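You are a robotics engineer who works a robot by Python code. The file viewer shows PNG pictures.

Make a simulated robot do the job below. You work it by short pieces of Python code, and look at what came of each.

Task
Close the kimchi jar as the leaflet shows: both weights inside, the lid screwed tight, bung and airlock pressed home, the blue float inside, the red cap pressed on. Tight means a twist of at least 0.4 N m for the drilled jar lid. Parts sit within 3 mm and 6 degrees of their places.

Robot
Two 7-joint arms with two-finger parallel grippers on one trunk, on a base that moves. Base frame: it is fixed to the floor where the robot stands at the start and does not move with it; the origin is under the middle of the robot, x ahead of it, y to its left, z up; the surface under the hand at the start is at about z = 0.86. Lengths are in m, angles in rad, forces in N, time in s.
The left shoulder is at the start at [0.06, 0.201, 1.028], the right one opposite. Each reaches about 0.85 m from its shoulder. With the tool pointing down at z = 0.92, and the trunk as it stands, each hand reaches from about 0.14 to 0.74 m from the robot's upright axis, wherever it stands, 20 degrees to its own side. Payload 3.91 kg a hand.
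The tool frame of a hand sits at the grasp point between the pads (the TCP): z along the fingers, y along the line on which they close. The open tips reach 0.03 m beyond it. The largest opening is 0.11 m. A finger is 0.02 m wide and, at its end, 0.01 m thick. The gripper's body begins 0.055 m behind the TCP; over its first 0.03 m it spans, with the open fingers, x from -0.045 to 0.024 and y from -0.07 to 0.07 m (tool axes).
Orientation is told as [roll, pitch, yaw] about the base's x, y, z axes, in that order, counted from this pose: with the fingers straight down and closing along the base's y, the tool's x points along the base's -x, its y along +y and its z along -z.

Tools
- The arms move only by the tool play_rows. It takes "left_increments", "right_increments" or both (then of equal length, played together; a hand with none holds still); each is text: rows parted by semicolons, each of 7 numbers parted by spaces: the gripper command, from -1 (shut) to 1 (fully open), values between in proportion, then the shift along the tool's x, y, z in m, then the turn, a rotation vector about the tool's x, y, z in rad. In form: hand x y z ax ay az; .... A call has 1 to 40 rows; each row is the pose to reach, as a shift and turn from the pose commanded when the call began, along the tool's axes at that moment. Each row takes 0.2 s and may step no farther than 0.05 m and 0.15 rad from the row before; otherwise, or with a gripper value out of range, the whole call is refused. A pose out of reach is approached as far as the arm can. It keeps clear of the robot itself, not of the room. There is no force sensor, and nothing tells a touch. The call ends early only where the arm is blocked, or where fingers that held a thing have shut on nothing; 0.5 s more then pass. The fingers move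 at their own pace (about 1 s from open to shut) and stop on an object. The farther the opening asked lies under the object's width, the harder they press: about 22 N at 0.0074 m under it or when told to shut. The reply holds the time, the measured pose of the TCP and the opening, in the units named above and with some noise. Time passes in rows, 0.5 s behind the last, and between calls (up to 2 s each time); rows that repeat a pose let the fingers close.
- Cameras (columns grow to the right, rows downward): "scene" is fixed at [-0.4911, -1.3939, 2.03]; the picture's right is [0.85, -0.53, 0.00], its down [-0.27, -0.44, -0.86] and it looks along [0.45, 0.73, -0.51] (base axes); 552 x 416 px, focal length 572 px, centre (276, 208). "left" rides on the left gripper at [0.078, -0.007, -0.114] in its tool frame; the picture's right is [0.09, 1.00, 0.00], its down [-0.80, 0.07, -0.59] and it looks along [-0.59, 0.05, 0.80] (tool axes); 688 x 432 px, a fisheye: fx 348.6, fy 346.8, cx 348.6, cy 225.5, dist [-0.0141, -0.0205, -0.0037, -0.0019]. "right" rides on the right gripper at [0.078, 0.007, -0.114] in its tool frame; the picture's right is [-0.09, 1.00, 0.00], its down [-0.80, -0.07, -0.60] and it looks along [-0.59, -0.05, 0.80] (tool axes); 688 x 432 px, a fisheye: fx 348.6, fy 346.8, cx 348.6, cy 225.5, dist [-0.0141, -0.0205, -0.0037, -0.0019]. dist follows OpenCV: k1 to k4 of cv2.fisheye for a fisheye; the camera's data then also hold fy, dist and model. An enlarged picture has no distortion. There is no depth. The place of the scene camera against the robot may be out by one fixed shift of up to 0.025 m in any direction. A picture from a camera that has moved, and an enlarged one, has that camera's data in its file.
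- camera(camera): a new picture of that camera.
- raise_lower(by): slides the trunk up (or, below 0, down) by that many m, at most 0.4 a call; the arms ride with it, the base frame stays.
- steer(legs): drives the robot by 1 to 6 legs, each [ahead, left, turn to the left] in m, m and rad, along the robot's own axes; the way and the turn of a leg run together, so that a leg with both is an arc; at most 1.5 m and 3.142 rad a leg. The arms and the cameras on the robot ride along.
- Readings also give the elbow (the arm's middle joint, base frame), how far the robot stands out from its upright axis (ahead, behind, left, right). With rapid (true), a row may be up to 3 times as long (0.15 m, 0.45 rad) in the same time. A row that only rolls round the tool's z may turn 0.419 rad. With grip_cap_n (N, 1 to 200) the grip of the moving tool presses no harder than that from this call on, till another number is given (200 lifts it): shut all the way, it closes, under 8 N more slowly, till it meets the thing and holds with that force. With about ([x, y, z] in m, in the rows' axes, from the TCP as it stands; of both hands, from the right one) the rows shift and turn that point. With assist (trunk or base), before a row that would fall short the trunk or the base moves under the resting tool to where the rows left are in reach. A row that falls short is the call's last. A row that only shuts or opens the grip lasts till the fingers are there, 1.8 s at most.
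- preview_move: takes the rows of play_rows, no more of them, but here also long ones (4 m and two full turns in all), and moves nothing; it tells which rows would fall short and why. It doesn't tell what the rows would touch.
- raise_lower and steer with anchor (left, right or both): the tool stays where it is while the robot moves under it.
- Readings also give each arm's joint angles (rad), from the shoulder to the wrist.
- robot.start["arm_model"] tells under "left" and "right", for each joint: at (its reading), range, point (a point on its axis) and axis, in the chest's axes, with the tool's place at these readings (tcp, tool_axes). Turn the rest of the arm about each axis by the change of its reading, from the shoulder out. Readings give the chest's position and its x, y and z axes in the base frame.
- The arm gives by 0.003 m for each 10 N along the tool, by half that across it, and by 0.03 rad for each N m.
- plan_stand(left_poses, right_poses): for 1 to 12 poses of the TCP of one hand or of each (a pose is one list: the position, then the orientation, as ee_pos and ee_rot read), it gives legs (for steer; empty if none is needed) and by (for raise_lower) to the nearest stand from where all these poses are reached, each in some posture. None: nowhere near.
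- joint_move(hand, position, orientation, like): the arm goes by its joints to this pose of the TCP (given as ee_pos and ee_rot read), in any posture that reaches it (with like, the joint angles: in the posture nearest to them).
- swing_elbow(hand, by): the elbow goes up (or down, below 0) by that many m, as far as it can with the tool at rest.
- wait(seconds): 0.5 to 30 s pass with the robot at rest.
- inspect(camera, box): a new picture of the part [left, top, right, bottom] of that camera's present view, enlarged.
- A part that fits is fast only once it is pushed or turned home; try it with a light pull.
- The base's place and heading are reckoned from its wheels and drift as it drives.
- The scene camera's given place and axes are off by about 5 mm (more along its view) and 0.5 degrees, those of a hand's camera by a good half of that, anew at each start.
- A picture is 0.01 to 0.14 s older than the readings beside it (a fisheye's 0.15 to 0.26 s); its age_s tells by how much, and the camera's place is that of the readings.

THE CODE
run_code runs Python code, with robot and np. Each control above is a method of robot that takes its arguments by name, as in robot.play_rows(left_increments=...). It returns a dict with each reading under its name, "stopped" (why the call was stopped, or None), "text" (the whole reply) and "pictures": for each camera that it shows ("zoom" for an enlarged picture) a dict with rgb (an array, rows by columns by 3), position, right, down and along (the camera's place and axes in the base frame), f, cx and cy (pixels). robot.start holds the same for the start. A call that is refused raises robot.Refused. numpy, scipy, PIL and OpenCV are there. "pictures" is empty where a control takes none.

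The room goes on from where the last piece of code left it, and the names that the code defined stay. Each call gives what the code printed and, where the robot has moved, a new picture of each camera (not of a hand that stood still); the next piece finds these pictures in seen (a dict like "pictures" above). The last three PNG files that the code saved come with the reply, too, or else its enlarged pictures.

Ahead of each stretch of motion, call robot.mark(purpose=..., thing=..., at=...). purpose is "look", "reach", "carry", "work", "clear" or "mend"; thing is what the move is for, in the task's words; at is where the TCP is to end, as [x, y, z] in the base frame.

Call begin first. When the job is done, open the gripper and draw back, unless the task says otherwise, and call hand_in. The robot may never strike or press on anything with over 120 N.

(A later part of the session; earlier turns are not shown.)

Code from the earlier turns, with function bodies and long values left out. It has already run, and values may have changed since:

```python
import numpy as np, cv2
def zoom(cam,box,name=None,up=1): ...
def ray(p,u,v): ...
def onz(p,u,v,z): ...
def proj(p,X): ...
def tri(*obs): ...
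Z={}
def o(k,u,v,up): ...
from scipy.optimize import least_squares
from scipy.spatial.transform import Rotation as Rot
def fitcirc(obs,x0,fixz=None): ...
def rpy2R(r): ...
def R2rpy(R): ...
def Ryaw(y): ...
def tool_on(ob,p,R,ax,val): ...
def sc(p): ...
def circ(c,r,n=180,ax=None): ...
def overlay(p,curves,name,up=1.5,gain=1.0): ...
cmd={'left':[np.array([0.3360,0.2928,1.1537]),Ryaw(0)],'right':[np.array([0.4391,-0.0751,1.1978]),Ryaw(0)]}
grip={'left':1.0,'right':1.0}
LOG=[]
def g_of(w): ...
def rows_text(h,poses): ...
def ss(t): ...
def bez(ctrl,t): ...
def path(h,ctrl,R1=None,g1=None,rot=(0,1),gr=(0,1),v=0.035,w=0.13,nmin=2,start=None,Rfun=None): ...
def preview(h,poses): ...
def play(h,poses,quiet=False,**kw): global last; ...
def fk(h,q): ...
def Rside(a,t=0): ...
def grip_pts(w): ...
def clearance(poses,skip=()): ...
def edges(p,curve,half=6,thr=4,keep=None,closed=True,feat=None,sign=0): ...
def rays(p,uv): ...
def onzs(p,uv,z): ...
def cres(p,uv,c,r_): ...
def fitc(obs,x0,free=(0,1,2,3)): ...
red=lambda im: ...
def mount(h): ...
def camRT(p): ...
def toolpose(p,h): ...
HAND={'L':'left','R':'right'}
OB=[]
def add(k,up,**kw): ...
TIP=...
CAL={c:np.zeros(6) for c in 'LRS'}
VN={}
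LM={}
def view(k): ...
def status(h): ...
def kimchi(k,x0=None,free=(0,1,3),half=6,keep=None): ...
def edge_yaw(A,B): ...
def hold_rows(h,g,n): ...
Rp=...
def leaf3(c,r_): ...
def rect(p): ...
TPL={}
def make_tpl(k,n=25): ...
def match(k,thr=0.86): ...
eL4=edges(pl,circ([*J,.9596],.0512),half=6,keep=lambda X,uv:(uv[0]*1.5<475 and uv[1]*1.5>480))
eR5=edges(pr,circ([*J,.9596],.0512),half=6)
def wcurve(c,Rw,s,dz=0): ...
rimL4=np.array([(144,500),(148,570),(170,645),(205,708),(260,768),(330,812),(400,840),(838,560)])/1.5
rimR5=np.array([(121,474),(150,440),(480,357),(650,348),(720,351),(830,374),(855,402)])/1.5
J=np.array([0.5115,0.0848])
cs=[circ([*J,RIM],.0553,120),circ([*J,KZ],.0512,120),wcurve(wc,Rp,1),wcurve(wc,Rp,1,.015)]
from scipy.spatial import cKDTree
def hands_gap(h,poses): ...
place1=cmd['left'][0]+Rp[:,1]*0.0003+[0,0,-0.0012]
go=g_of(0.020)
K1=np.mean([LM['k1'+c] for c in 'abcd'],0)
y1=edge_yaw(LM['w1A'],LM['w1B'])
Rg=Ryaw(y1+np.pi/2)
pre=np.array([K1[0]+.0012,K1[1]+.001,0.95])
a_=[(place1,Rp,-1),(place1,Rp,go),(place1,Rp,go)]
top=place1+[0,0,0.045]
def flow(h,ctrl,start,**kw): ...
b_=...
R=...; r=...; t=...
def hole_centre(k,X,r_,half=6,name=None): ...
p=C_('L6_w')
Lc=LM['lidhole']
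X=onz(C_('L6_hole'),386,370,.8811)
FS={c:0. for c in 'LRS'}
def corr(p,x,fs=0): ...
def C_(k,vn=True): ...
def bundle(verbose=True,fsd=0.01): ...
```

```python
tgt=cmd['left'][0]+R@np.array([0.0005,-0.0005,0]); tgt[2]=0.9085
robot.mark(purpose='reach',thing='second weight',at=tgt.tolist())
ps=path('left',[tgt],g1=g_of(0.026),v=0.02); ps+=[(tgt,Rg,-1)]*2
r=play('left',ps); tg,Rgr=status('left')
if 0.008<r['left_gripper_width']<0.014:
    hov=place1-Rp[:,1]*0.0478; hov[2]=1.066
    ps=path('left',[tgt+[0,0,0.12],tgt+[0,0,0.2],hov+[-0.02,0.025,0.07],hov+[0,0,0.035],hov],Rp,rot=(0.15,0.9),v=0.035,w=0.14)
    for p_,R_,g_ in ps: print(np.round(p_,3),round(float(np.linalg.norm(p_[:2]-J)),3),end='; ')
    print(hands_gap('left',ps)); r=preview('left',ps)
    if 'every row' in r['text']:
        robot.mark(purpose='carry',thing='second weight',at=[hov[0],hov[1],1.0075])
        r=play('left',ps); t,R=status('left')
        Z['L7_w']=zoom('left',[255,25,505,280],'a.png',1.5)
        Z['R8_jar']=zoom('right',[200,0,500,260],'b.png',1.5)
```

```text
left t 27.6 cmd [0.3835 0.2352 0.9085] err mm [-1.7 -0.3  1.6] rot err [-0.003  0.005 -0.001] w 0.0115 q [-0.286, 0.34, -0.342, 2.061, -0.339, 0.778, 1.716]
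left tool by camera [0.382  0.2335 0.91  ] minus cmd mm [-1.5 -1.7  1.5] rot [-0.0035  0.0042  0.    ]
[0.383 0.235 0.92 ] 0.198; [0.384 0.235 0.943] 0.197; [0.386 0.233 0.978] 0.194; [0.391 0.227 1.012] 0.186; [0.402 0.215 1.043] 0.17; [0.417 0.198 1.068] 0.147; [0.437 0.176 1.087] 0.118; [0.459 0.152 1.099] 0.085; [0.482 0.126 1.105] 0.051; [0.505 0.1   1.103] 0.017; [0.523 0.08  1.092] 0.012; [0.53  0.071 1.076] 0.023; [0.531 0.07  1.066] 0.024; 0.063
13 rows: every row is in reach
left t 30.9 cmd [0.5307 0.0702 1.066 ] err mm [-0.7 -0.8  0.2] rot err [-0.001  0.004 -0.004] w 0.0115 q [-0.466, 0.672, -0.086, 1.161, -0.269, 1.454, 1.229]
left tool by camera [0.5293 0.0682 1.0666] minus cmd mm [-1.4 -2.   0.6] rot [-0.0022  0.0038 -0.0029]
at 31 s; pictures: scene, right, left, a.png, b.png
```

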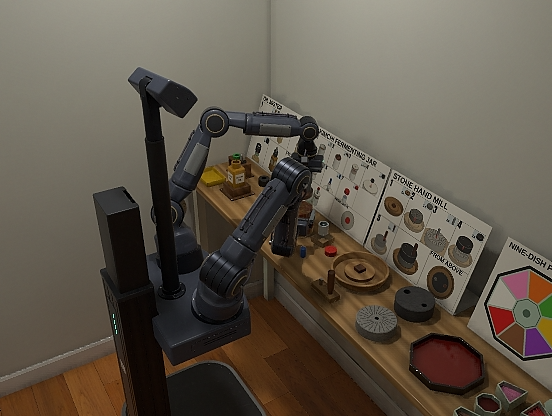

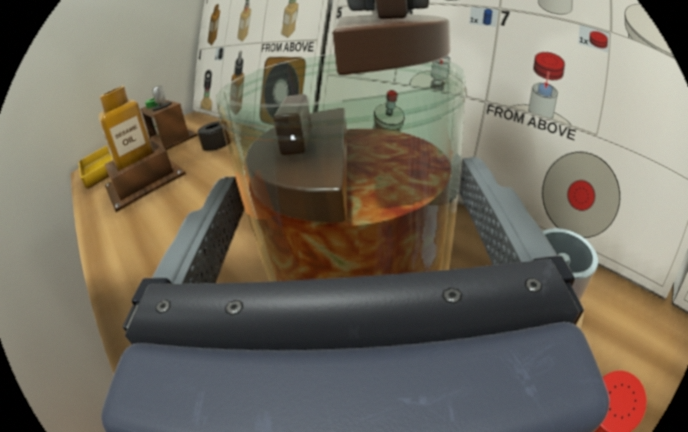

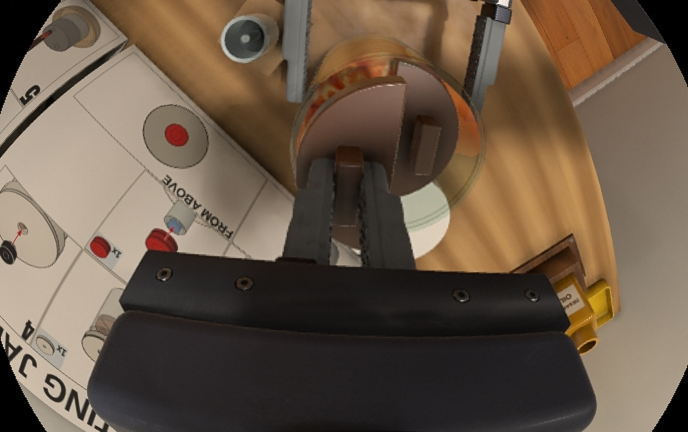

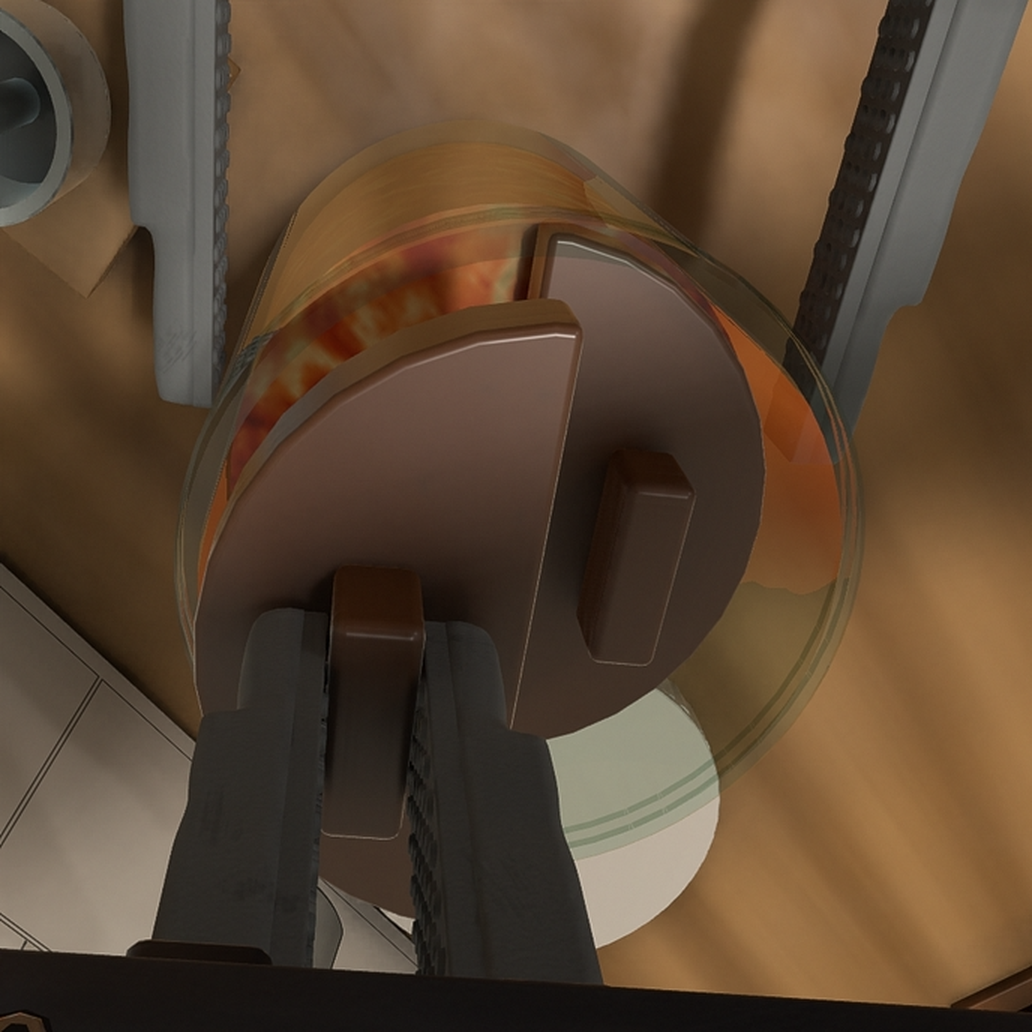

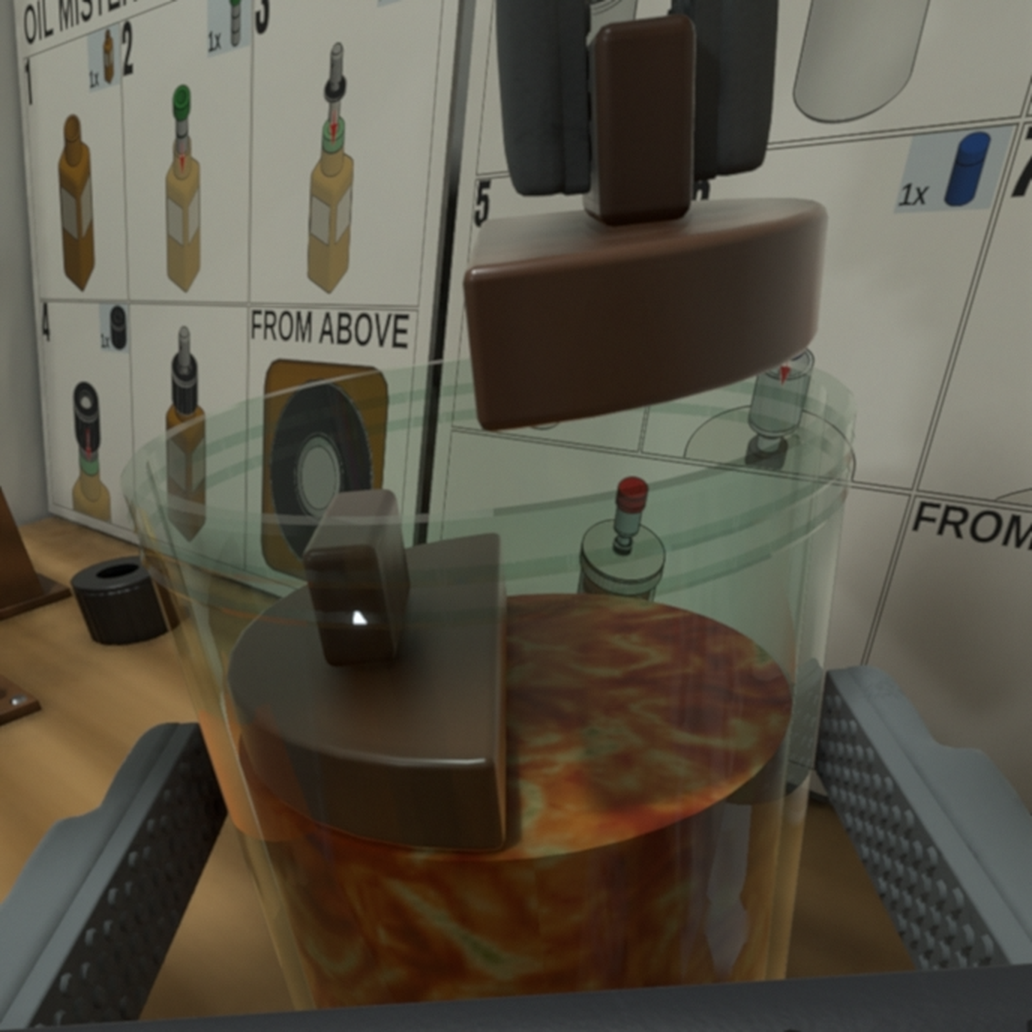

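```python
Z['L7_leaf']=zoom('left',[80,95,290,265]); Z['R8_leaf']=zoom('right',[440,30,640,240]); Z['L7_air']=zoom('left',[210,5,285,80])
print(match('L7_leaf'),match('R8_leaf'),match('R8_jar'))
def disc(k,X,r_,half=6,name=None,sign=-1,keep=None,feat=None,free=(0,1,3),thr=4):
    p=C_(k); x=np.array([*X,r_])
    for hf in(half,max(half/2,3),3): e=edges(p,circ(x[:3],x[3],90),half=hf,sign=sign,keep=keep,feat=feat,thr=thr); x,m,n=fitc([(p,e)],x,free)
    if name:
        OB[:]=[q for q in OB if not(q[0]==k and q[1]==name)]; OB.append((k,name,*proj(p,x[:3])[0]))
    return x,m,n
print(disc('L7_air',LM['airpin'],.003,12,'airpin'))
VSD=[.0008]*3+[.001]*3
def bundle(verbose=False,fsd=0.002):
    names=sorted({n for k,n,_,_ in OB if len({view(k2) for k2,n2,_,_ in OB if n2==n})>1})
    views=sorted({view(k) for k,_,_,_ in OB}-{'S'})
    X0=[leaf3(*TPL[n][:2]) if n in TPL else tri(*[(Z[k],u,v) for k,n2,u,v in OB if n2==n])[0] for n in names]
    keys=sorted({k for k,_,_,_ in OB}); by={k:np.array([(names.index(n),u,v) for k2,n,u,v in OB if k2==k and n in names]) for k in keys}
    def unpack(x):
        return {c:x[6*i:6*i+6] for i,c in enumerate('LRS')},x[18:21],dict(zip('LRS',x[21:24])),{v:x[24+6*i:30+6*i] for i,v in enumerate(views)},x[24+6*len(views):].reshape(-1,3)
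    TP={k:toolpose(Z[k],HAND[k[0]]) for k,*_ in TIP}
    def res(x,show=False):
        cal,tp,fs,vn,X=unpack(x); out=[]
        for k in keys:
            if not len(by[k]): continue
            p=corr(Z[k],cal[k[0]]+vn.get(view(k),0),fs[k[0]]); A=by[k]; Xi=X[A[:,0].astype(int)]
            dep=(Xi-p['position'])@p['along']; e=(proj(p,Xi)-A[:,1:])
            sm=np.array([0.0005 if names[int(i)][0] in 'kw' else 0.00015 for i in A[:,0]])
            out.append((e/np.hypot(0.6,sm*p['f']/dep)[:,None]).ravel())
            if show: print(k,{names[int(i)]:round(float(np.linalg.norm(ee)*d/p['f']*1000),1) for i,ee,d in zip(A[:,0],e,dep)})
        for k,sx,sy,w,u,v in TIP:
            t,R=TP[k]; p=corr(Z[k],cal[k[0]],fs[k[0]])
            e=proj(p,t+R@np.array([sx*tp[0],sy*(w/2+tp[1]),tp[2]]))[0]-[u,v]; out.append(e/np.hypot(.8,.0002*p['f']/.16))
        out.append((tp-[.0095,0,.03])/[.001,.0006,.001])
        for c in 'LR': out.append(cal[c]/([.003]*3+[.005]*3))
        out.append(cal['S']/([.015]*3+[.008]*3)); out.append(x[21:24]/fsd); out.append((X-X0).ravel()/0.02)
        for v in views: out.append(vn[v]/VSD)
        return np.concatenate(out)
    x0=np.concatenate([CAL['L'],CAL['R'],CAL['S'],[.0095,0,.03],np.zeros(3),np.ravel([VN.get(v,np.zeros(6)) for v in views]),np.ravel([LM.get(n,x_) for n,x_ in zip(names,X0)])])
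    r=least_squares(res,x0,loss='soft_l1',x_scale=.001,f_scale=2,max_nfev=8)
    cal,tp,fs,vn,X=unpack(r.x); CAL.update(cal); VN.update(vn); LM.update(dict(zip(names,X))); FS.update(fs)
    if verbose: res(r.x,True)
    for i,c in enumerate('LRS'): print(c,np.round(cal[c]*1000,1),'f',round(fs[c],4))
    print('tip',tp,'cost',r.cost)
    for v in views:
        k=[k for k in keys if view(k)==v][0]; Cm=camRT(Z[k])[1]; print(v,np.round(Cm@vn[v][:3]*1000,1),np.round(Cm@vn[v][3:]*1000,1),end=' | ')
    print()
bundle()
def truetool(k): return toolpose(corr(Z[k],VN.get(view(k),np.zeros(6))),HAND[k[0]])
pl,pr=C_('L4_w'),C_('R5_jar')
print('kimchi',fitc([(pl,eL4),(pr,eR5)],[*J,.9596,.0512])); xr=fitc([(pl,rimL4),(pr,rimR5)],[.511,.085,1.01,.055]); print('rim',xr)
J=xr[0][:2].copy(); RIM=xr[0][2]
pl,pr=C_('L7_w'),C_('R8_jar'); t,R=truetool('L7_w')
Xc,e=tri((pl,577/1.5,331/1.5),(pr,474/1.5,274/1.5)); print('held corner',Xc,e,R.T@(Xc-t),'rel jar',Rp.T@(Xc-[*J,0]))
Xd,e=tri((pl,553/1.5,236/1.5),(pr,489/1.5,762/1.5)); print('first corner',Xd,e,'rel jar',Rp.T@(Xd-[*J,0]))
for uv in [(581,345),(511,726)]: print('flat',Rp.T@(onz(pl,uv[0]/1.5,uv[1]/1.5,Xc[2])-[*J,0]))
for uv in [(500,536),(494,762)]: print('flat1',Rp.T@(onz(pr,uv[0]/1.5,uv[1]/1.5,Xd[2])-[*J,0]))
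print(Rp.T@(t-[*J,0]))
```

```text
11 11 9
(array([ 0.5449, -0.0255,  0.9336,  0.0033]), 0.69, 86)
L [ 0.7  0.6 -5.2 -0.5 -0.5  0.4] f 0.0014
R [ 0.2 -2.6 -4.5 -5.1 -2.8  2. ] f -0.0
S [-8.6 -6.8  0.9 -4.6  0.7 -4.7] f 0.0004
tip [0.0094 0.0001 0.0295] cost 113.01444551326352
L [ 0.9 -0.2 -1.3] [-0.2 -0.   0.9] | L2 [ 1.   0.4 -1.2] [ 0.5 -0.4  0.4] | L4 [-1.   0.   0.4] [ 1.   0.  -1.5] | L5 [-0.8 -0.  -0.7] [0.3 0.9 0.1] | L6 [-0.6 -0.2  3.5] [ 0.4 -0.1 -0.3] | L7 [ 0.8  1.7 -0.2] [-0.5 -0.   2. ] | R [ 0.4  0.1 -0.6] [-0.3 -0.2  0. ] | R2 [ 0.2 -0.3  0.5] [ 0.1 -0.4  0.1] | R5 [-0.2 -0.4  0.1] [-0.4 -0.  -0.4] | R7 [-0.1 -0.5  0. ] [-0.6  0.   0.2] | R8 [ 0.3 -0.8 -0.2] [ 0.6  0.  -0.3] | 
kimchi (array([0.5116, 0.0847, 0.9607, 0.0514]), 0.14, 219)
rim (array([0.5118, 0.085 , 1.0103, 0.0556]), 0.37, 15)
held corner [0.4806 0.0508 1.0329] [0.0006, 0.0006] [0.0483 0.0212 0.0336] rel jar [ 0.0463 -0.0022 -1.0329]
first corner [0.4762 0.0522 0.9757] [0.0004, 0.0004] rel jar [ 0.0483  0.002  -0.9757]
flat [ 0.0447 -0.0007 -1.0329]
flat [-0.0107 -0.0008 -1.0329]
flat1 [-0.0487  0.0009 -0.9757]
flat1 [ 0.0485  0.0009 -0.9757]
[-0.0022 -0.0234 -1.0663]
at 31 s; pictures: 088_zoom.png, 089_zoom.png, 090_zoom.png
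```

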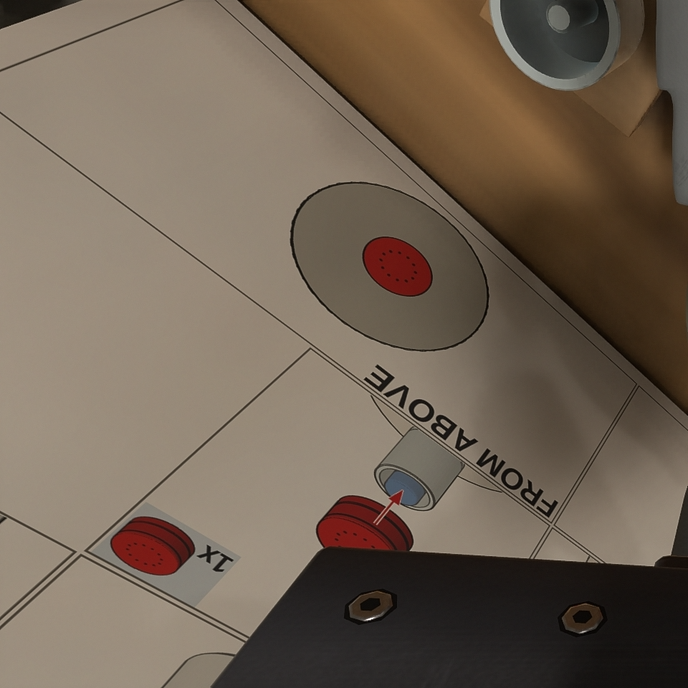

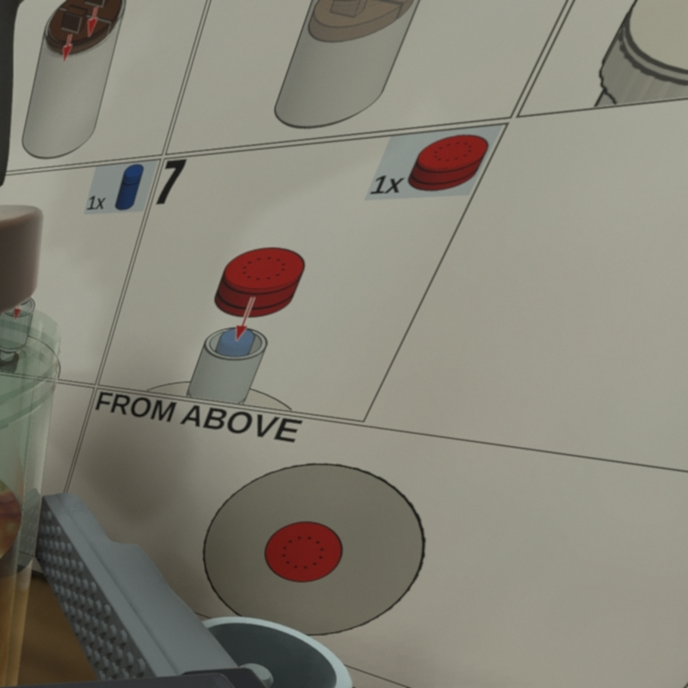

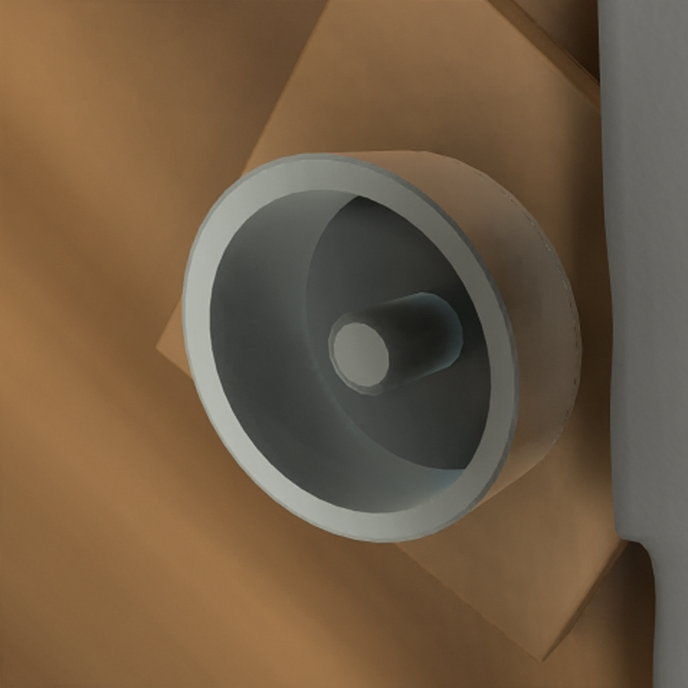

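```python
c0=cmd['left'][0]+Rp@np.array([0.0017,-0.0002,0]); tgt=np.array([c0[0],c0[1],1.0078])
robot.mark(purpose='carry',thing='second weight',at=tgt.tolist())
ps=[(c0+[0,0,-0.003],Rp,-1)]; ps+=path('left',[tgt],v=0.010,start=ps[-1])
r=play('left',ps); t,R=status('left')
Z['L8_w']=zoom('left',[255,25,525,280]); Z['R9_jar']=zoom('right',[200,0,500,260])
KZ=.9607; wc=np.array([*J,KZ+.015]); cs=[circ([*J,RIM],.0553,120),circ([*J,KZ],.0512,120),wcurve(wc,Rp,-1),wcurve(wc,Rp,-1,.015)]
overlay(C_('L8_w'),cs,'a.png',gain=1.3);overlay(C_('R9_jar'),cs,'b.png',gain=1.3)
```

```text
left t 32.9 cmd [0.5297 0.0689 1.0078] err mm [-1.9 -1.3  1.4] rot err [-0.001  0.004 -0.004] w 0.0115 q [-0.442, 0.705, -0.094, 1.286, -0.274, 1.29, 1.243]
left tool by camera [0.5282 0.0666 1.0091] minus cmd mm [-1.4 -2.3  1.3] rot [-0.0019  0.001  -0.0018]
at 33 s; pictures: scene, left, a.png, b.png
```

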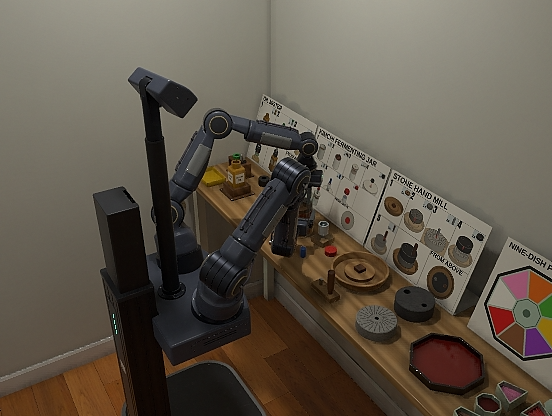

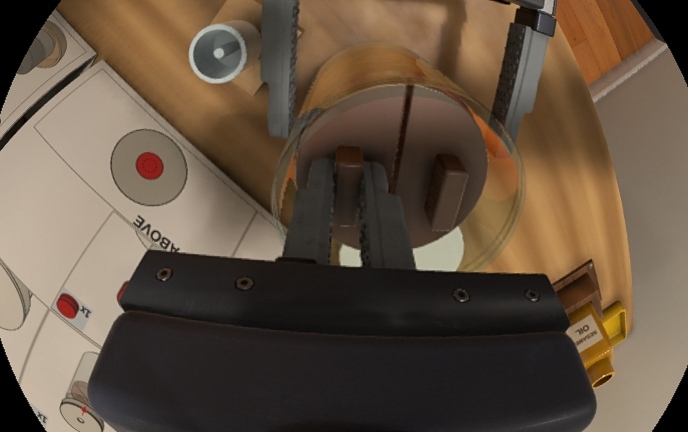

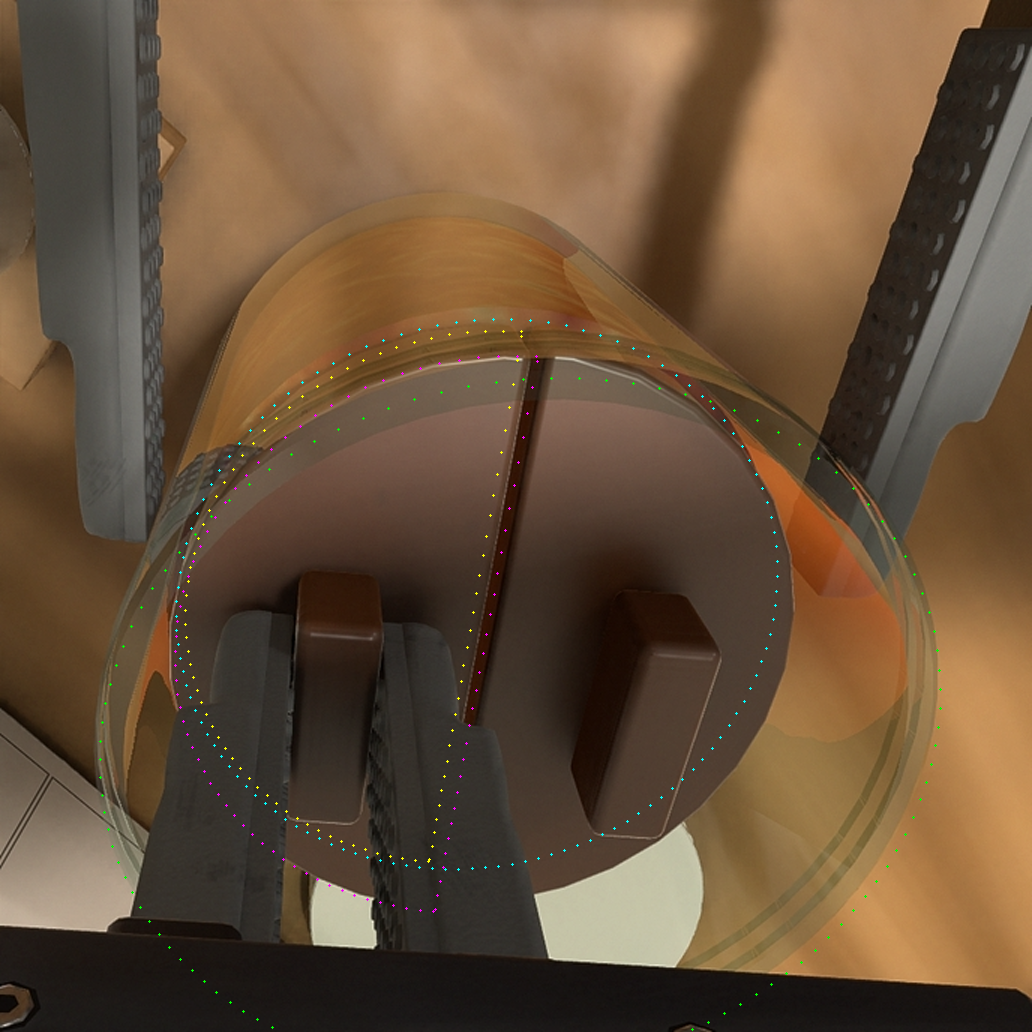

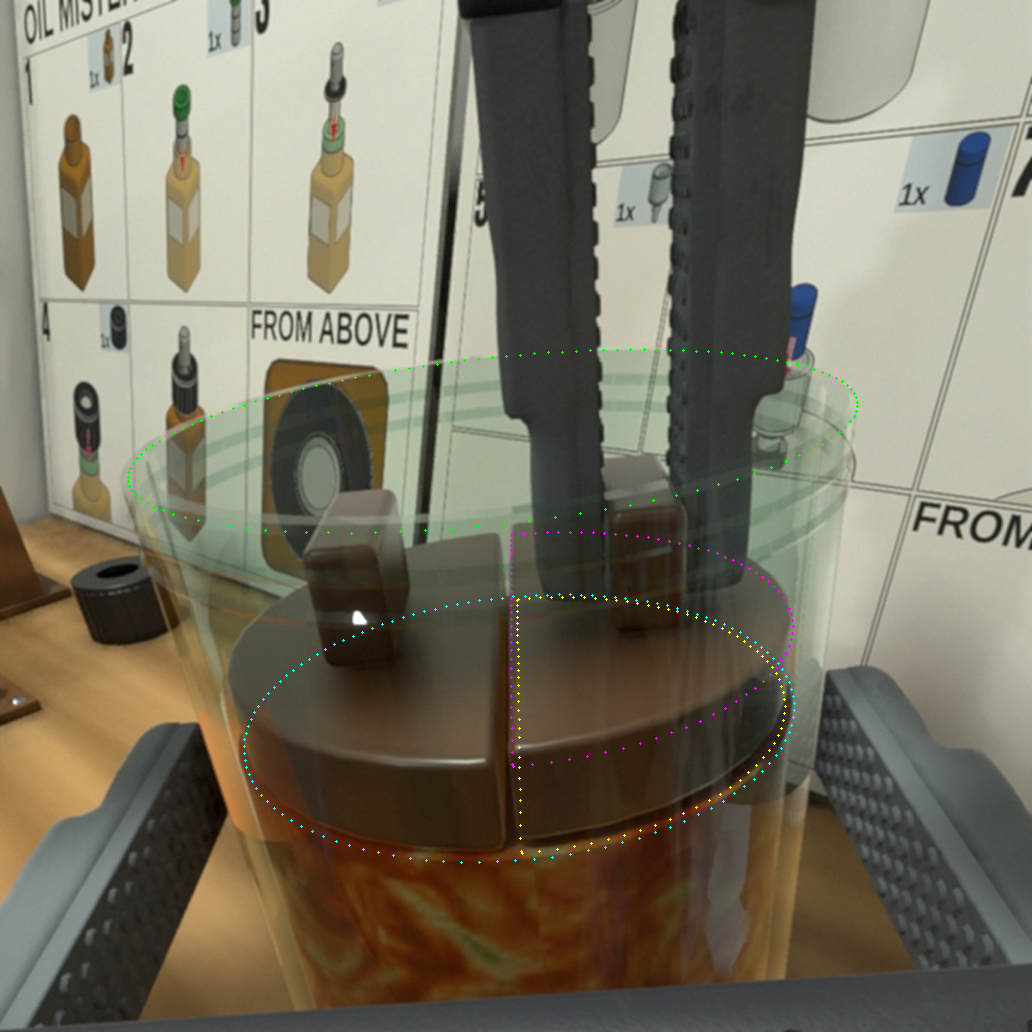

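```python
print([ (l[1]['clock'],l[1]['right_gripper_width']) for l in LOG])
place2=cmd['left'][0]+[0,0,-0.0016]
Lc=LM['lidhole'].copy(); print(Lc)
Rg=Ryaw(np.radians(130)); pre=np.array([Lc[0]+.001,Lc[1]+.001,0.93])-Rg[:,0]*0.042
a_=[(place2,Rp,-1),(place2,Rp,go),(place2,Rp,go)]
b_=path('left',[place2+[0,0,0.06],place2+[0,0,0.1],place2+[0,0,0.11],pre+[0,0,0.19],pre+[0,0,0.12],pre+[0,0,0.07],pre],Rg,g1=1,rot=(0.17,0.8),gr=(0.25,0.6),v=0.035,w=0.14,start=a_[-1])
for p_,R_,g_ in b_: print(np.round(p_,3),round(g_,2),clearance([(p_,R_,g_)])['jar'],end='; ')
c=clearance(b_[3:]); print(c,hands_gap('left',b_)); r=preview('left',a_+b_)
if 'every row' in r['text'] and min(c.values())>0.012:
    robot.mark(purpose='clear',thing='second weight',at=(place2+[0,0,.045]).tolist())
    r=play('left',a_)
    if r['left_gripper_width']>0.016:
        robot.mark(purpose='reach',thing='drilled jar lid',at=[pre[0],pre[1],0.893])
        r=play('left',b_); t,R=status('left'); print(r['text'])
        Z['L9_lid']=zoom('left',[210,10,500,260],'a.png',1.5); Z['R10_jar']=zoom('right',[200,0,500,260],'b.png',1.5)
```

```text
[(4.8, 0.1099), (7.4, 0.1099), (8.7, 0.1081), (12.5, 0.1078), (14.8, 0.1078), (19.5, 0.108), (21.5, 0.108), (22.6, 0.108), (25.5, 0.1079), (27.6, 0.1079), (30.9, 0.1077), (32.9, 0.1077)]
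[0.5785 0.2101 0.8807]
[0.53  0.069 1.018] -0.64 -0.0229; [0.53  0.069 1.04 ] -0.64 -0.0001; [0.531 0.076 1.074] -0.64 0.0332; [0.532 0.09  1.089] -0.43 0.0487; [0.534 0.103 1.095] -0.18 0.0543; [0.536 0.117 1.097] 0.03 0.0566; [0.538 0.131 1.097] 0.22 0.0568; [0.54  0.146 1.096] 0.41 0.0551; [0.542 0.161 1.092] 0.59 0.0524; [0.544 0.175 1.087] 0.77 0.0494; [0.546 0.19  1.079] 0.97 0.0452; [0.548 0.206 1.068] 1.0 0.0401; [0.55  0.221 1.052] 1.0 0.0378; [0.551 0.236 1.022] 1.0 0.0449; [0.552 0.242 0.989] 1.0 0.0488; [0.552 0.243 0.959] 1.0 0.0393; [0.552 0.243 0.94 ] 1.0 0.0392; [0.552 0.243 0.93 ] 1.0 0.0392; {'jar': 0.0378, 'bung': 0.2283, 'float': 0.229, 'cap': 0.2313, 'air': 0.1429, 'handle': 0.3582, 'lid': 0.0202, 'oil': 0.1452, 'table': 0.04, 'leaf': 0.0484} 0.021
21 rows: every row is in reach
left t 34.0 cmd [0.5297 0.0689 1.0062] err mm [-1.6 -0.8  2.2] rot err [-0.001  0.004 -0.004] w 0.0195 q [-0.44, 0.707, -0.094, 1.29, -0.272, 1.286, 1.241]
left t 38.1 cmd [0.5525 0.2433 0.93  ] err mm [-1.6 -1.4  0.9] rot err [-0.    -0.001  0.001] w 0.1082 q [-0.253, 0.712, -0.412, 1.379, -0.096, 1.068, 2.25]
left tool by camera [0.5497 0.2408 0.9292] minus cmd mm [-2.7 -2.5 -0.8] rot [-0.001  -0.0027  0.001 ]
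clock: 38.1
left_ee_pos: [0.5509, 0.2419, 0.9309]
left_ee_rot: [-0.001, 0.001, 2.27]
left_gripper_width: 0.1082
left_joint angles: [-0.253, 0.712, -0.412, 1.379, -0.096, 1.068, 2.25]
left_elbow: [0.2741, 0.2386, 1.2866]
right_ee_pos: [0.4809, 0.0546, 0.9569]
right_ee_rot: [0.118, 1.567, -2.236]
right_gripper_width: 0.1077
right_joint angles: [-0.419, 0.909, -0.148, 2.173, 2.684, 1.316, -0.117]
right_elbow: [0.3053, -0.1726, 1.26]
left joints allow a turn about the tool's z of: [5.76, -1.396]
trunk travel left (down, up): [-0.472, 0.118]
robot x, y, heading: [-0.0033, -0.0016, -0.0]
stands out: [0.631, 0.287, 0.297, 0.294]
chest position: [0.0019, 0.0009, 1.0263]
chest axes: [[1.0, 0.0, -0.002], [0.0, 1.0, -0.0003], [0.002, 0.0003, 1.0]]
at 38 s; pictures: scene, left, a.png, b.png
```

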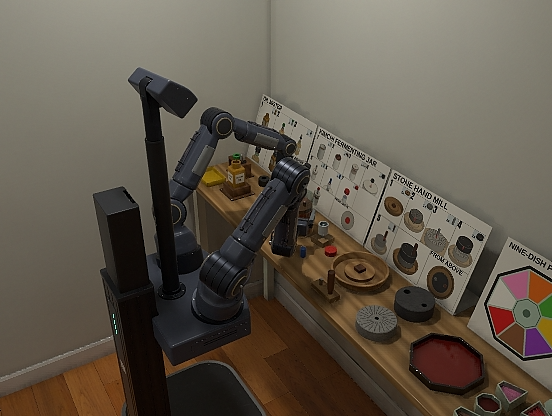

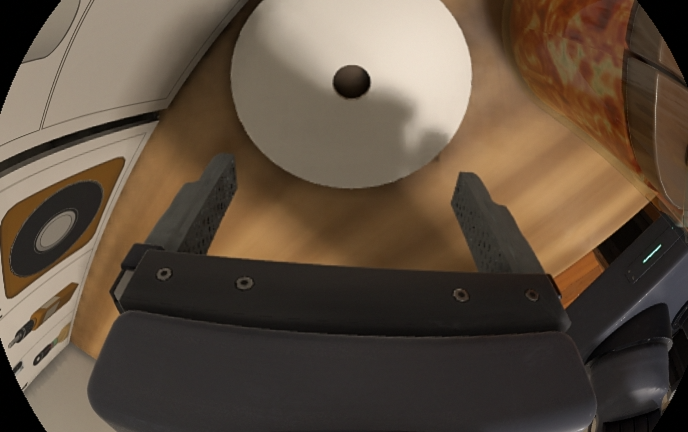

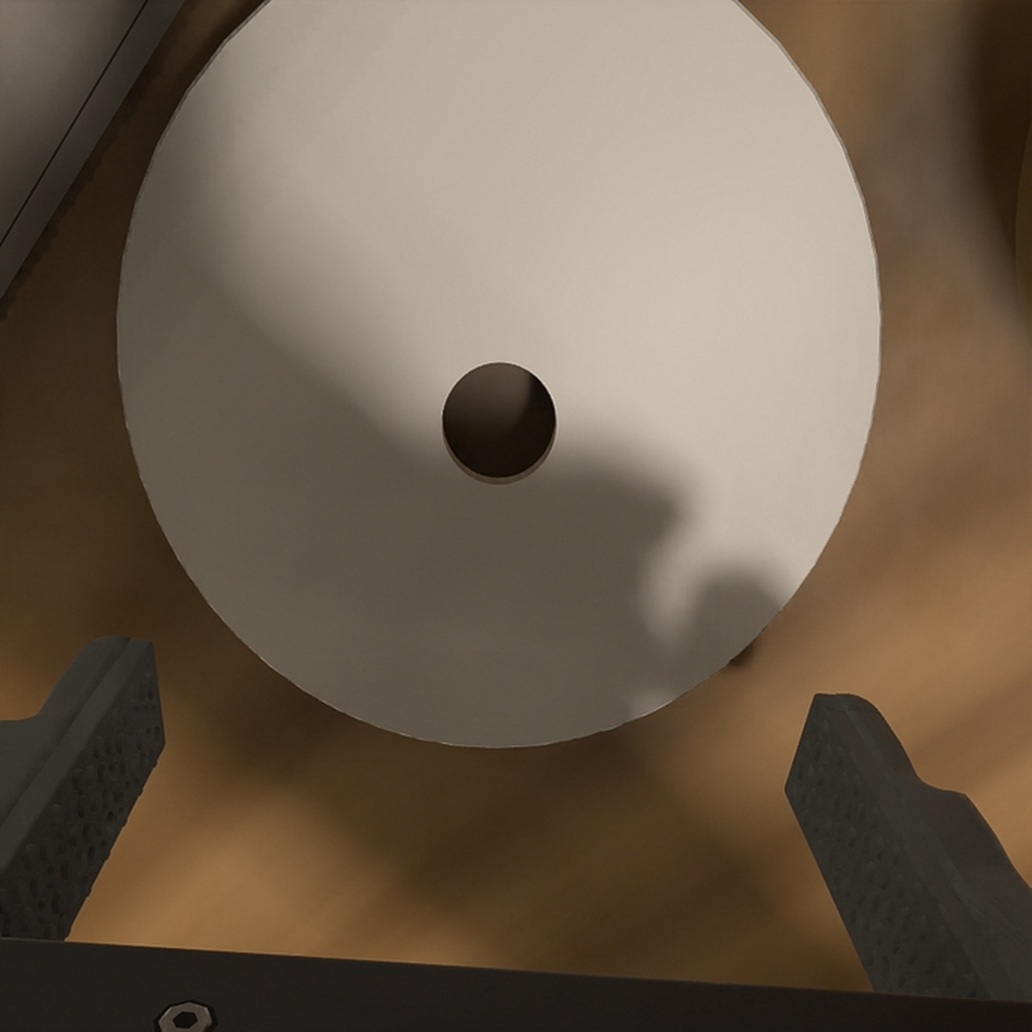

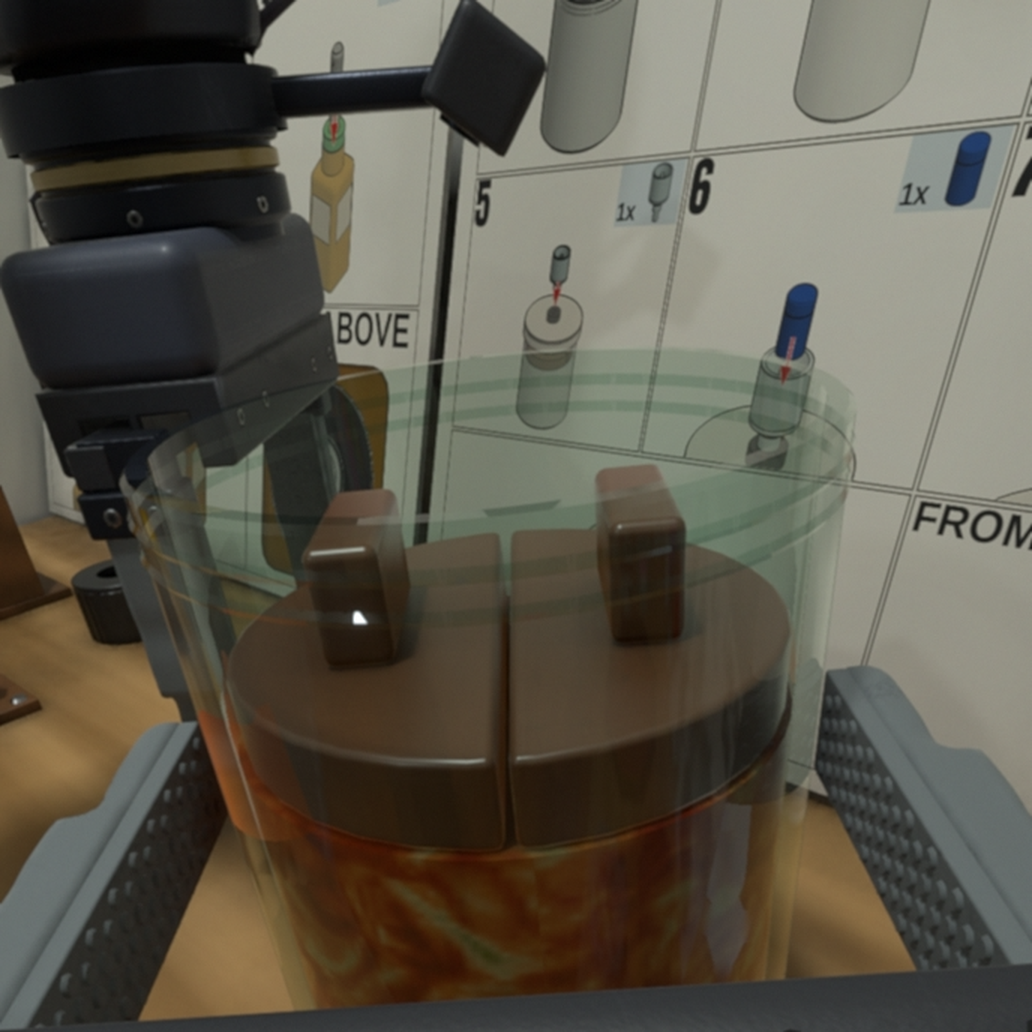

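```python
Z['L9_leaf']=zoom('left',[10,150,140,290]); print(match('L9_leaf'))
xh=hole_centre('L9_lid',onz(C_('L9_lid'),499/1.5,424/1.5,.8807),.0092,5,'lidhole'); print(xh)
OB[:]=[q for q in OB if not(q[0]=='L7_air')]; add('L7_air',1,airpin=(361,354))
bundle(True)
t,R=truetool('L9_lid'); Lc=LM['lidhole']; print(Lc,t-cmd['left'][0])
x,m,n=disc('L9_lid',Lc,.06,8,sign=0); print(x,m,n,R.T@(x[:3]-t),R.T@(Lc-t))
x,m,n=disc('L6_lid',Lc-[0,0,.0195],.0605,5,sign=0,keep=lambda X,uv:X[0]<.55,free=(3,),thr=1); print(x,m,n)
```

```text
0
(array([0.5789, 0.2086, 0.8807, 0.0088]), 0.5, 90)
L2_lid {'lidhole': 0.2}
L2_w {'w2B': 0.0, 'w2A': 0.2, 'k2b': 0.5, 'k2c': 0.2, 'k2a': 0.1, 'k2d': 0.5, 'lidhole': 0.0}
L2_w1 {'w1B': 0.1, 'w1A': 0.6, 'k1b': 0.5, 'k1c': 0.5, 'k1a': 0.1, 'k1d': 0.6}
L4_air {'airpin': 0.2}
L4_leaf {'lf0': 0.0, 'lf1': 0.1, 'lf2': 0.1, 'lf3': 0.1, 'lf4': 0.0, 'lf5': 0.1, 'lf9': 0.0, 'lf10': 1.1, 'lf11': 0.1, 'lf12': 0.0, 'lf13': 0.1, 'lf14': 1.4}
L5_leaf {'lf1': 0.0, 'lf2': 0.1, 'lf5': 0.1, 'lf9': 0.1, 'lf11': 0.1, 'lf13': 0.0}
L6_hole {'lidhole': 0.2}
L6_leaf {'lf30': 0.1, 'lf31': 0.1, 'lf36': 0.1, 'lf37': 0.1, 'lf38': 0.2}
L6_w {'w1A': 0.3, 'w1B': 0.4, 'k1d': 0.2, 'k1a': 0.1, 'k1c': 0.6, 'k1b': 0.5}
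L7_air {'airpin': 0.4}
L7_leaf {'lf0': 0.3, 'lf1': 0.2, 'lf2': 0.2, 'lf3': 0.1, 'lf4': 0.2, 'lf5': 0.2, 'lf7': 0.1, 'lf10': 1.3, 'lf11': 0.3, 'lf13': 0.2, 'lf14': 1.6}
L9_lid {'lidhole': 0.1}
L_f2 {'scr3': 0.1}
L_small {'bung': 0.0, 'float': 0.1, 'cap': 0.2, 'airtop': 0.1, 'airpin': 0.2}
L_w {'w1A': 0.1, 'w1B': 0.2, 'k1a': 0.4, 'k1b': 1.1, 'k1c': 0.7, 'k1d': 0.4, 'w2A': 0.1, 'w2B': 0.2, 'k2a': 0.1, 'k2b': 0.8, 'k2c': 0.1, 'k2d': 0.7, 'lidhole': 0.1}
R2_air {'cap': 0.1, 'airpin': 0.2}
R2_jar {'lf0': 0.0, 'lf27': 0.0, 'lf29': 0.0, 'lf30': 0.0, 'lf31': 0.0, 'lf32': 0.0, 'lf33': 0.0, 'lf34': 0.0, 'lf35': 0.2, 'lf36': 0.1, 'lf37': 0.1, 'lf38': 0.0, 'lf39': 0.1}
R2_w {'w2A': 0.3, 'w2B': 0.2, 'k2a': 0.2, 'k2b': 0.2, 'k2c': 0.2, 'k2d': 0.4, 'k1a': 0.4, 'k1d': 0.1, 'k1b': 0.2, 'k1c': 0.2, 'scr1': 0.0, 'scr3': 0.0}
R5_jar {'lf0': 0.1, 'lf27': 0.1, 'lf28': 0.1, 'lf32': 0.1, 'lf33': 0.0, 'lf34': 0.1, 'lf39': 0.1}
R5_leaf {'lf0': 0.0, 'lf1': 0.0, 'lf2': 0.1, 'lf3': 0.0, 'lf4': 0.0, 'lf5': 0.1, 'lf7': 0.0, 'lf9': 0.1, 'lf11': 0.0, 'lf12': 0.1, 'lf13': 0.0, 'lf33': 0.1}
R5_leaf2 {'lf27': 0.1}
R7_jar {'lf0': 0.1, 'lf27': 0.2, 'lf28': 0.1, 'lf29': 0.0, 'lf30': 0.1, 'lf31': 0.1, 'lf32': 0.0, 'lf33': 0.1, 'lf34': 0.1, 'lf35': 0.3, 'lf36': 0.1, 'lf37': 0.1, 'lf38': 0.0, 'lf39': 0.1}
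R8_jar {'lf0': 0.1, 'lf27': 0.2, 'lf29': 0.0, 'lf30': 0.0, 'lf31': 0.1, 'lf36': 0.0, 'lf37': 0.0, 'lf38': 0.1, 'lf39': 0.1}
R8_leaf {'lf0': 0.1, 'lf1': 0.1, 'lf2': 0.0, 'lf3': 0.1, 'lf4': 0.1, 'lf5': 0.1, 'lf7': 0.1, 'lf9': 0.1, 'lf11': 0.0, 'lf12': 0.1, 'lf13': 0.1}
R_jar {'w1A': 0.6, 'w1B': 0.4, 'k1a': 1.1, 'k1b': 0.4, 'k1c': 1.0, 'k1d': 0.5, 'w2A': 0.3, 'w2B': 0.3, 'k2a': 0.3, 'k2b': 0.1, 'k2c': 0.3, 'k2d': 0.3, 'scr1': 0.0, 'lidhole': 0.2}
R_small {'bung': 0.1, 'float': 0.1, 'cap': 0.1, 'airtop': 0.2, 'airpin': 0.2}
S3_leaf {'lf0': 0.1, 'lf1': 0.1, 'lf2': 0.1, 'lf3': 0.1, 'lf4': 0.1, 'lf5': 0.1, 'lf7': 0.2, 'lf9': 0.1, 'lf11': 0.2, 'lf12': 0.3, 'lf13': 0.0, 'lf28': 0.1, 'lf32': 0.1, 'lf33': 0.2, 'lf34': 0.1, 'lf39': 0.1}
S_jar {'lidhole': 0.1}
S_small {'bung': 0.1, 'float': 0.1, 'cap': 0.1, 'airtop': 0.2, 'airpin': 0.2}
L [ 0.7  0.6 -5.2 -0.9  0.2  0.8] f 0.0003
R [ 0.2 -2.5 -4.4 -5.2 -2.7  2. ] f 0.0001
S [-8.7 -6.8  1.1 -4.6  0.8 -4.4] f 0.0003
tip [0.0094 0.0001 0.0293] cost 90.00569231512104
L [ 0.5 -0.3 -0.7] [0.  0.1 0.9] | L2 [ 0.9  0.6 -1. ] [ 0.4 -0.4  0.1] | L4 [-0.9 -0.1  0.4] [ 1.2  0.  -1.8] | L5 [-0.9 -0.  -0.6] [ 0.2  0.7 -0. ] | L6 [-0.7 -0.3  3.4] [ 0.5  0.  -0.5] | L7 [ 1.1  1.6 -0.6] [-0.8 -0.1  2.6] | L9 [-0.   1.3  0.2] [ 0.3  0.  -0. ] | R [ 0.3  0.  -0.6] [-0.2 -0.  -0.2] | R2 [ 0.2 -0.3  0.6] [-0.1 -0.5  0. ] | R5 [-0.2 -0.4  0.1] [-0.4 -0.  -0.4] | R7 [-0.2 -0.6  0.1] [-0.6  0.   0.2] | R8 [ 0.3 -0.8 -0.1] [ 0.6  0.  -0.2] | 
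[0.5787 0.2101 0.8808] [-0.0027 -0.0012 -0.0006]
[0.5785 0.2103 0.8808 0.06  ] 0.24 74 [ 0.0428 -0.0015  0.0488] [ 0.0431 -0.0014  0.0488]
[0.5787 0.2101 0.8613 0.0609] 0.5 31
at 38 s; pictures: 103_zoom.png
```

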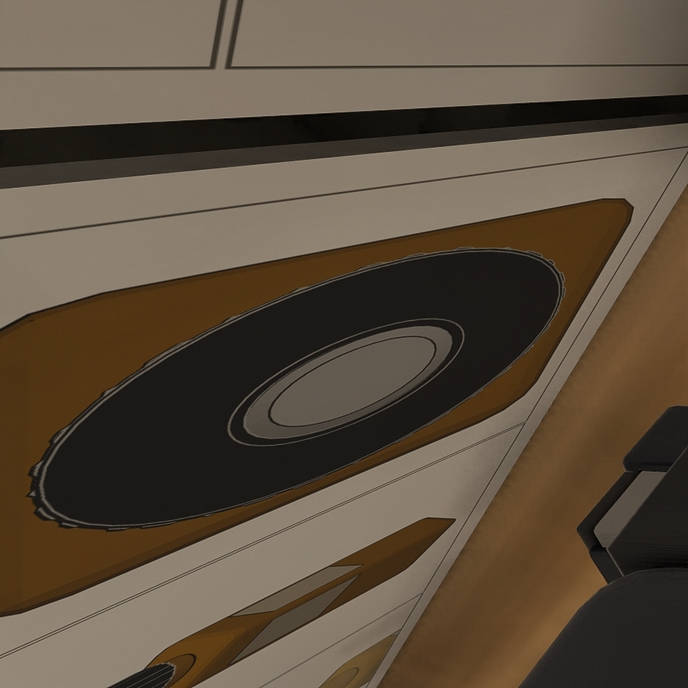

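```python
good={n for k,n,_,_ in OB if k in('S3_leaf','L6_leaf','R5_leaf')}|{'lf27','lf29'}|{'lf%d'%i for i in range(15,27)}
for n in list(TPL):
    if n not in good or TPL[n][1]>1010: TPL.pop(n); OB[:]=[q for q in OB if q[1]!=n]
print(list(TPL))
c0=cmd['left'][0]+Rg@np.array([0.0,-0.0013,0]); low=np.array([c0[0],c0[1],0.8938]); tgt=low+Rg[:,0]*0.0068
ps=path('left',[c0-[0,0,.01],low,low,tgt],v=0.014)
ps=[(p_,R_,0.88 if i==0 else 1) for i,(p_,R_,g_) in enumerate(ps)]
for p_,_,g_ in ps: print(Rg.T@(p_-cmd['left'][0]),g_)
robot.mark(purpose='reach',thing='drilled jar lid',at=tgt.tolist())
r=play('left',ps); t,R=status('left')
Z['L10_lid']=zoom('left',[180,10,530,260],'a.png',1.5)
def lid_in_tool(k,guess,half=14):
    p=C_(k,False); t,R=toolpose(Z[k],'left'); M=np.diag([1,-1,-1.])@R.T
    q=dict(p); q['position']=M@(p['position']-t)
    for a in('right','down','along'): q[a]=M@p[a]
    x=np.array([guess[0],-guess[1],-guess[2],.06])
    for hf in(half,6,3):
        e=edges(q,circ(x[:3],x[3],180),half=hf,keep=lambda X,uv:not(-.018<X[0]<.018),sign=-1,feat=lambda im:im[...,2],thr=2); x,m,n=fitc([(q,e)],x,(0,1,2))
    return x[:3]*[1,-1,-1],m,n
print(lid_in_tool('L10_lid',[.036,0,.0135]))
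```

```text
['lf0', 'lf1', 'lf2', 'lf3', 'lf4', 'lf5', 'lf7', 'lf9', 'lf11', 'lf12', 'lf13', 'lf15', 'lf16', 'lf17', 'lf18', 'lf19', 'lf20', 'lf21', 'lf22', 'lf23', 'lf24', 'lf25', 'lf26', 'lf27', 'lf28', 'lf29', 'lf30', 'lf31', 'lf32', 'lf33', 'lf34', 'lf36', 'lf37', 'lf38', 'lf39']
[ 0.     -0.0004  0.0036] 0.88
[ 0.     -0.0008  0.0108] 1
[ 0.0001 -0.0011  0.0216] 1
[ 0.0008 -0.0013  0.0309] 1
[ 0.0037 -0.0013  0.0359] 1
[ 0.0068 -0.0013  0.0362] 1
left t 39.5 cmd [0.5578 0.2389 0.8938] err mm [-2.3 -1.3  1.7] rot err [-0.001  0.002  0.001] w 0.11 q [-0.229, 0.784, -0.405, 1.384, -0.079, 0.993, 2.248]
left tool by camera [0.5564 0.2373 0.8944] minus cmd mm [-1.5 -1.6  0.6] rot [-0.0028 -0.0006  0.0018]
(array([ 0.0367, -0.0001,  0.0119]), 0.25, 134)
at 40 s; pictures: scene, left, a.png
```

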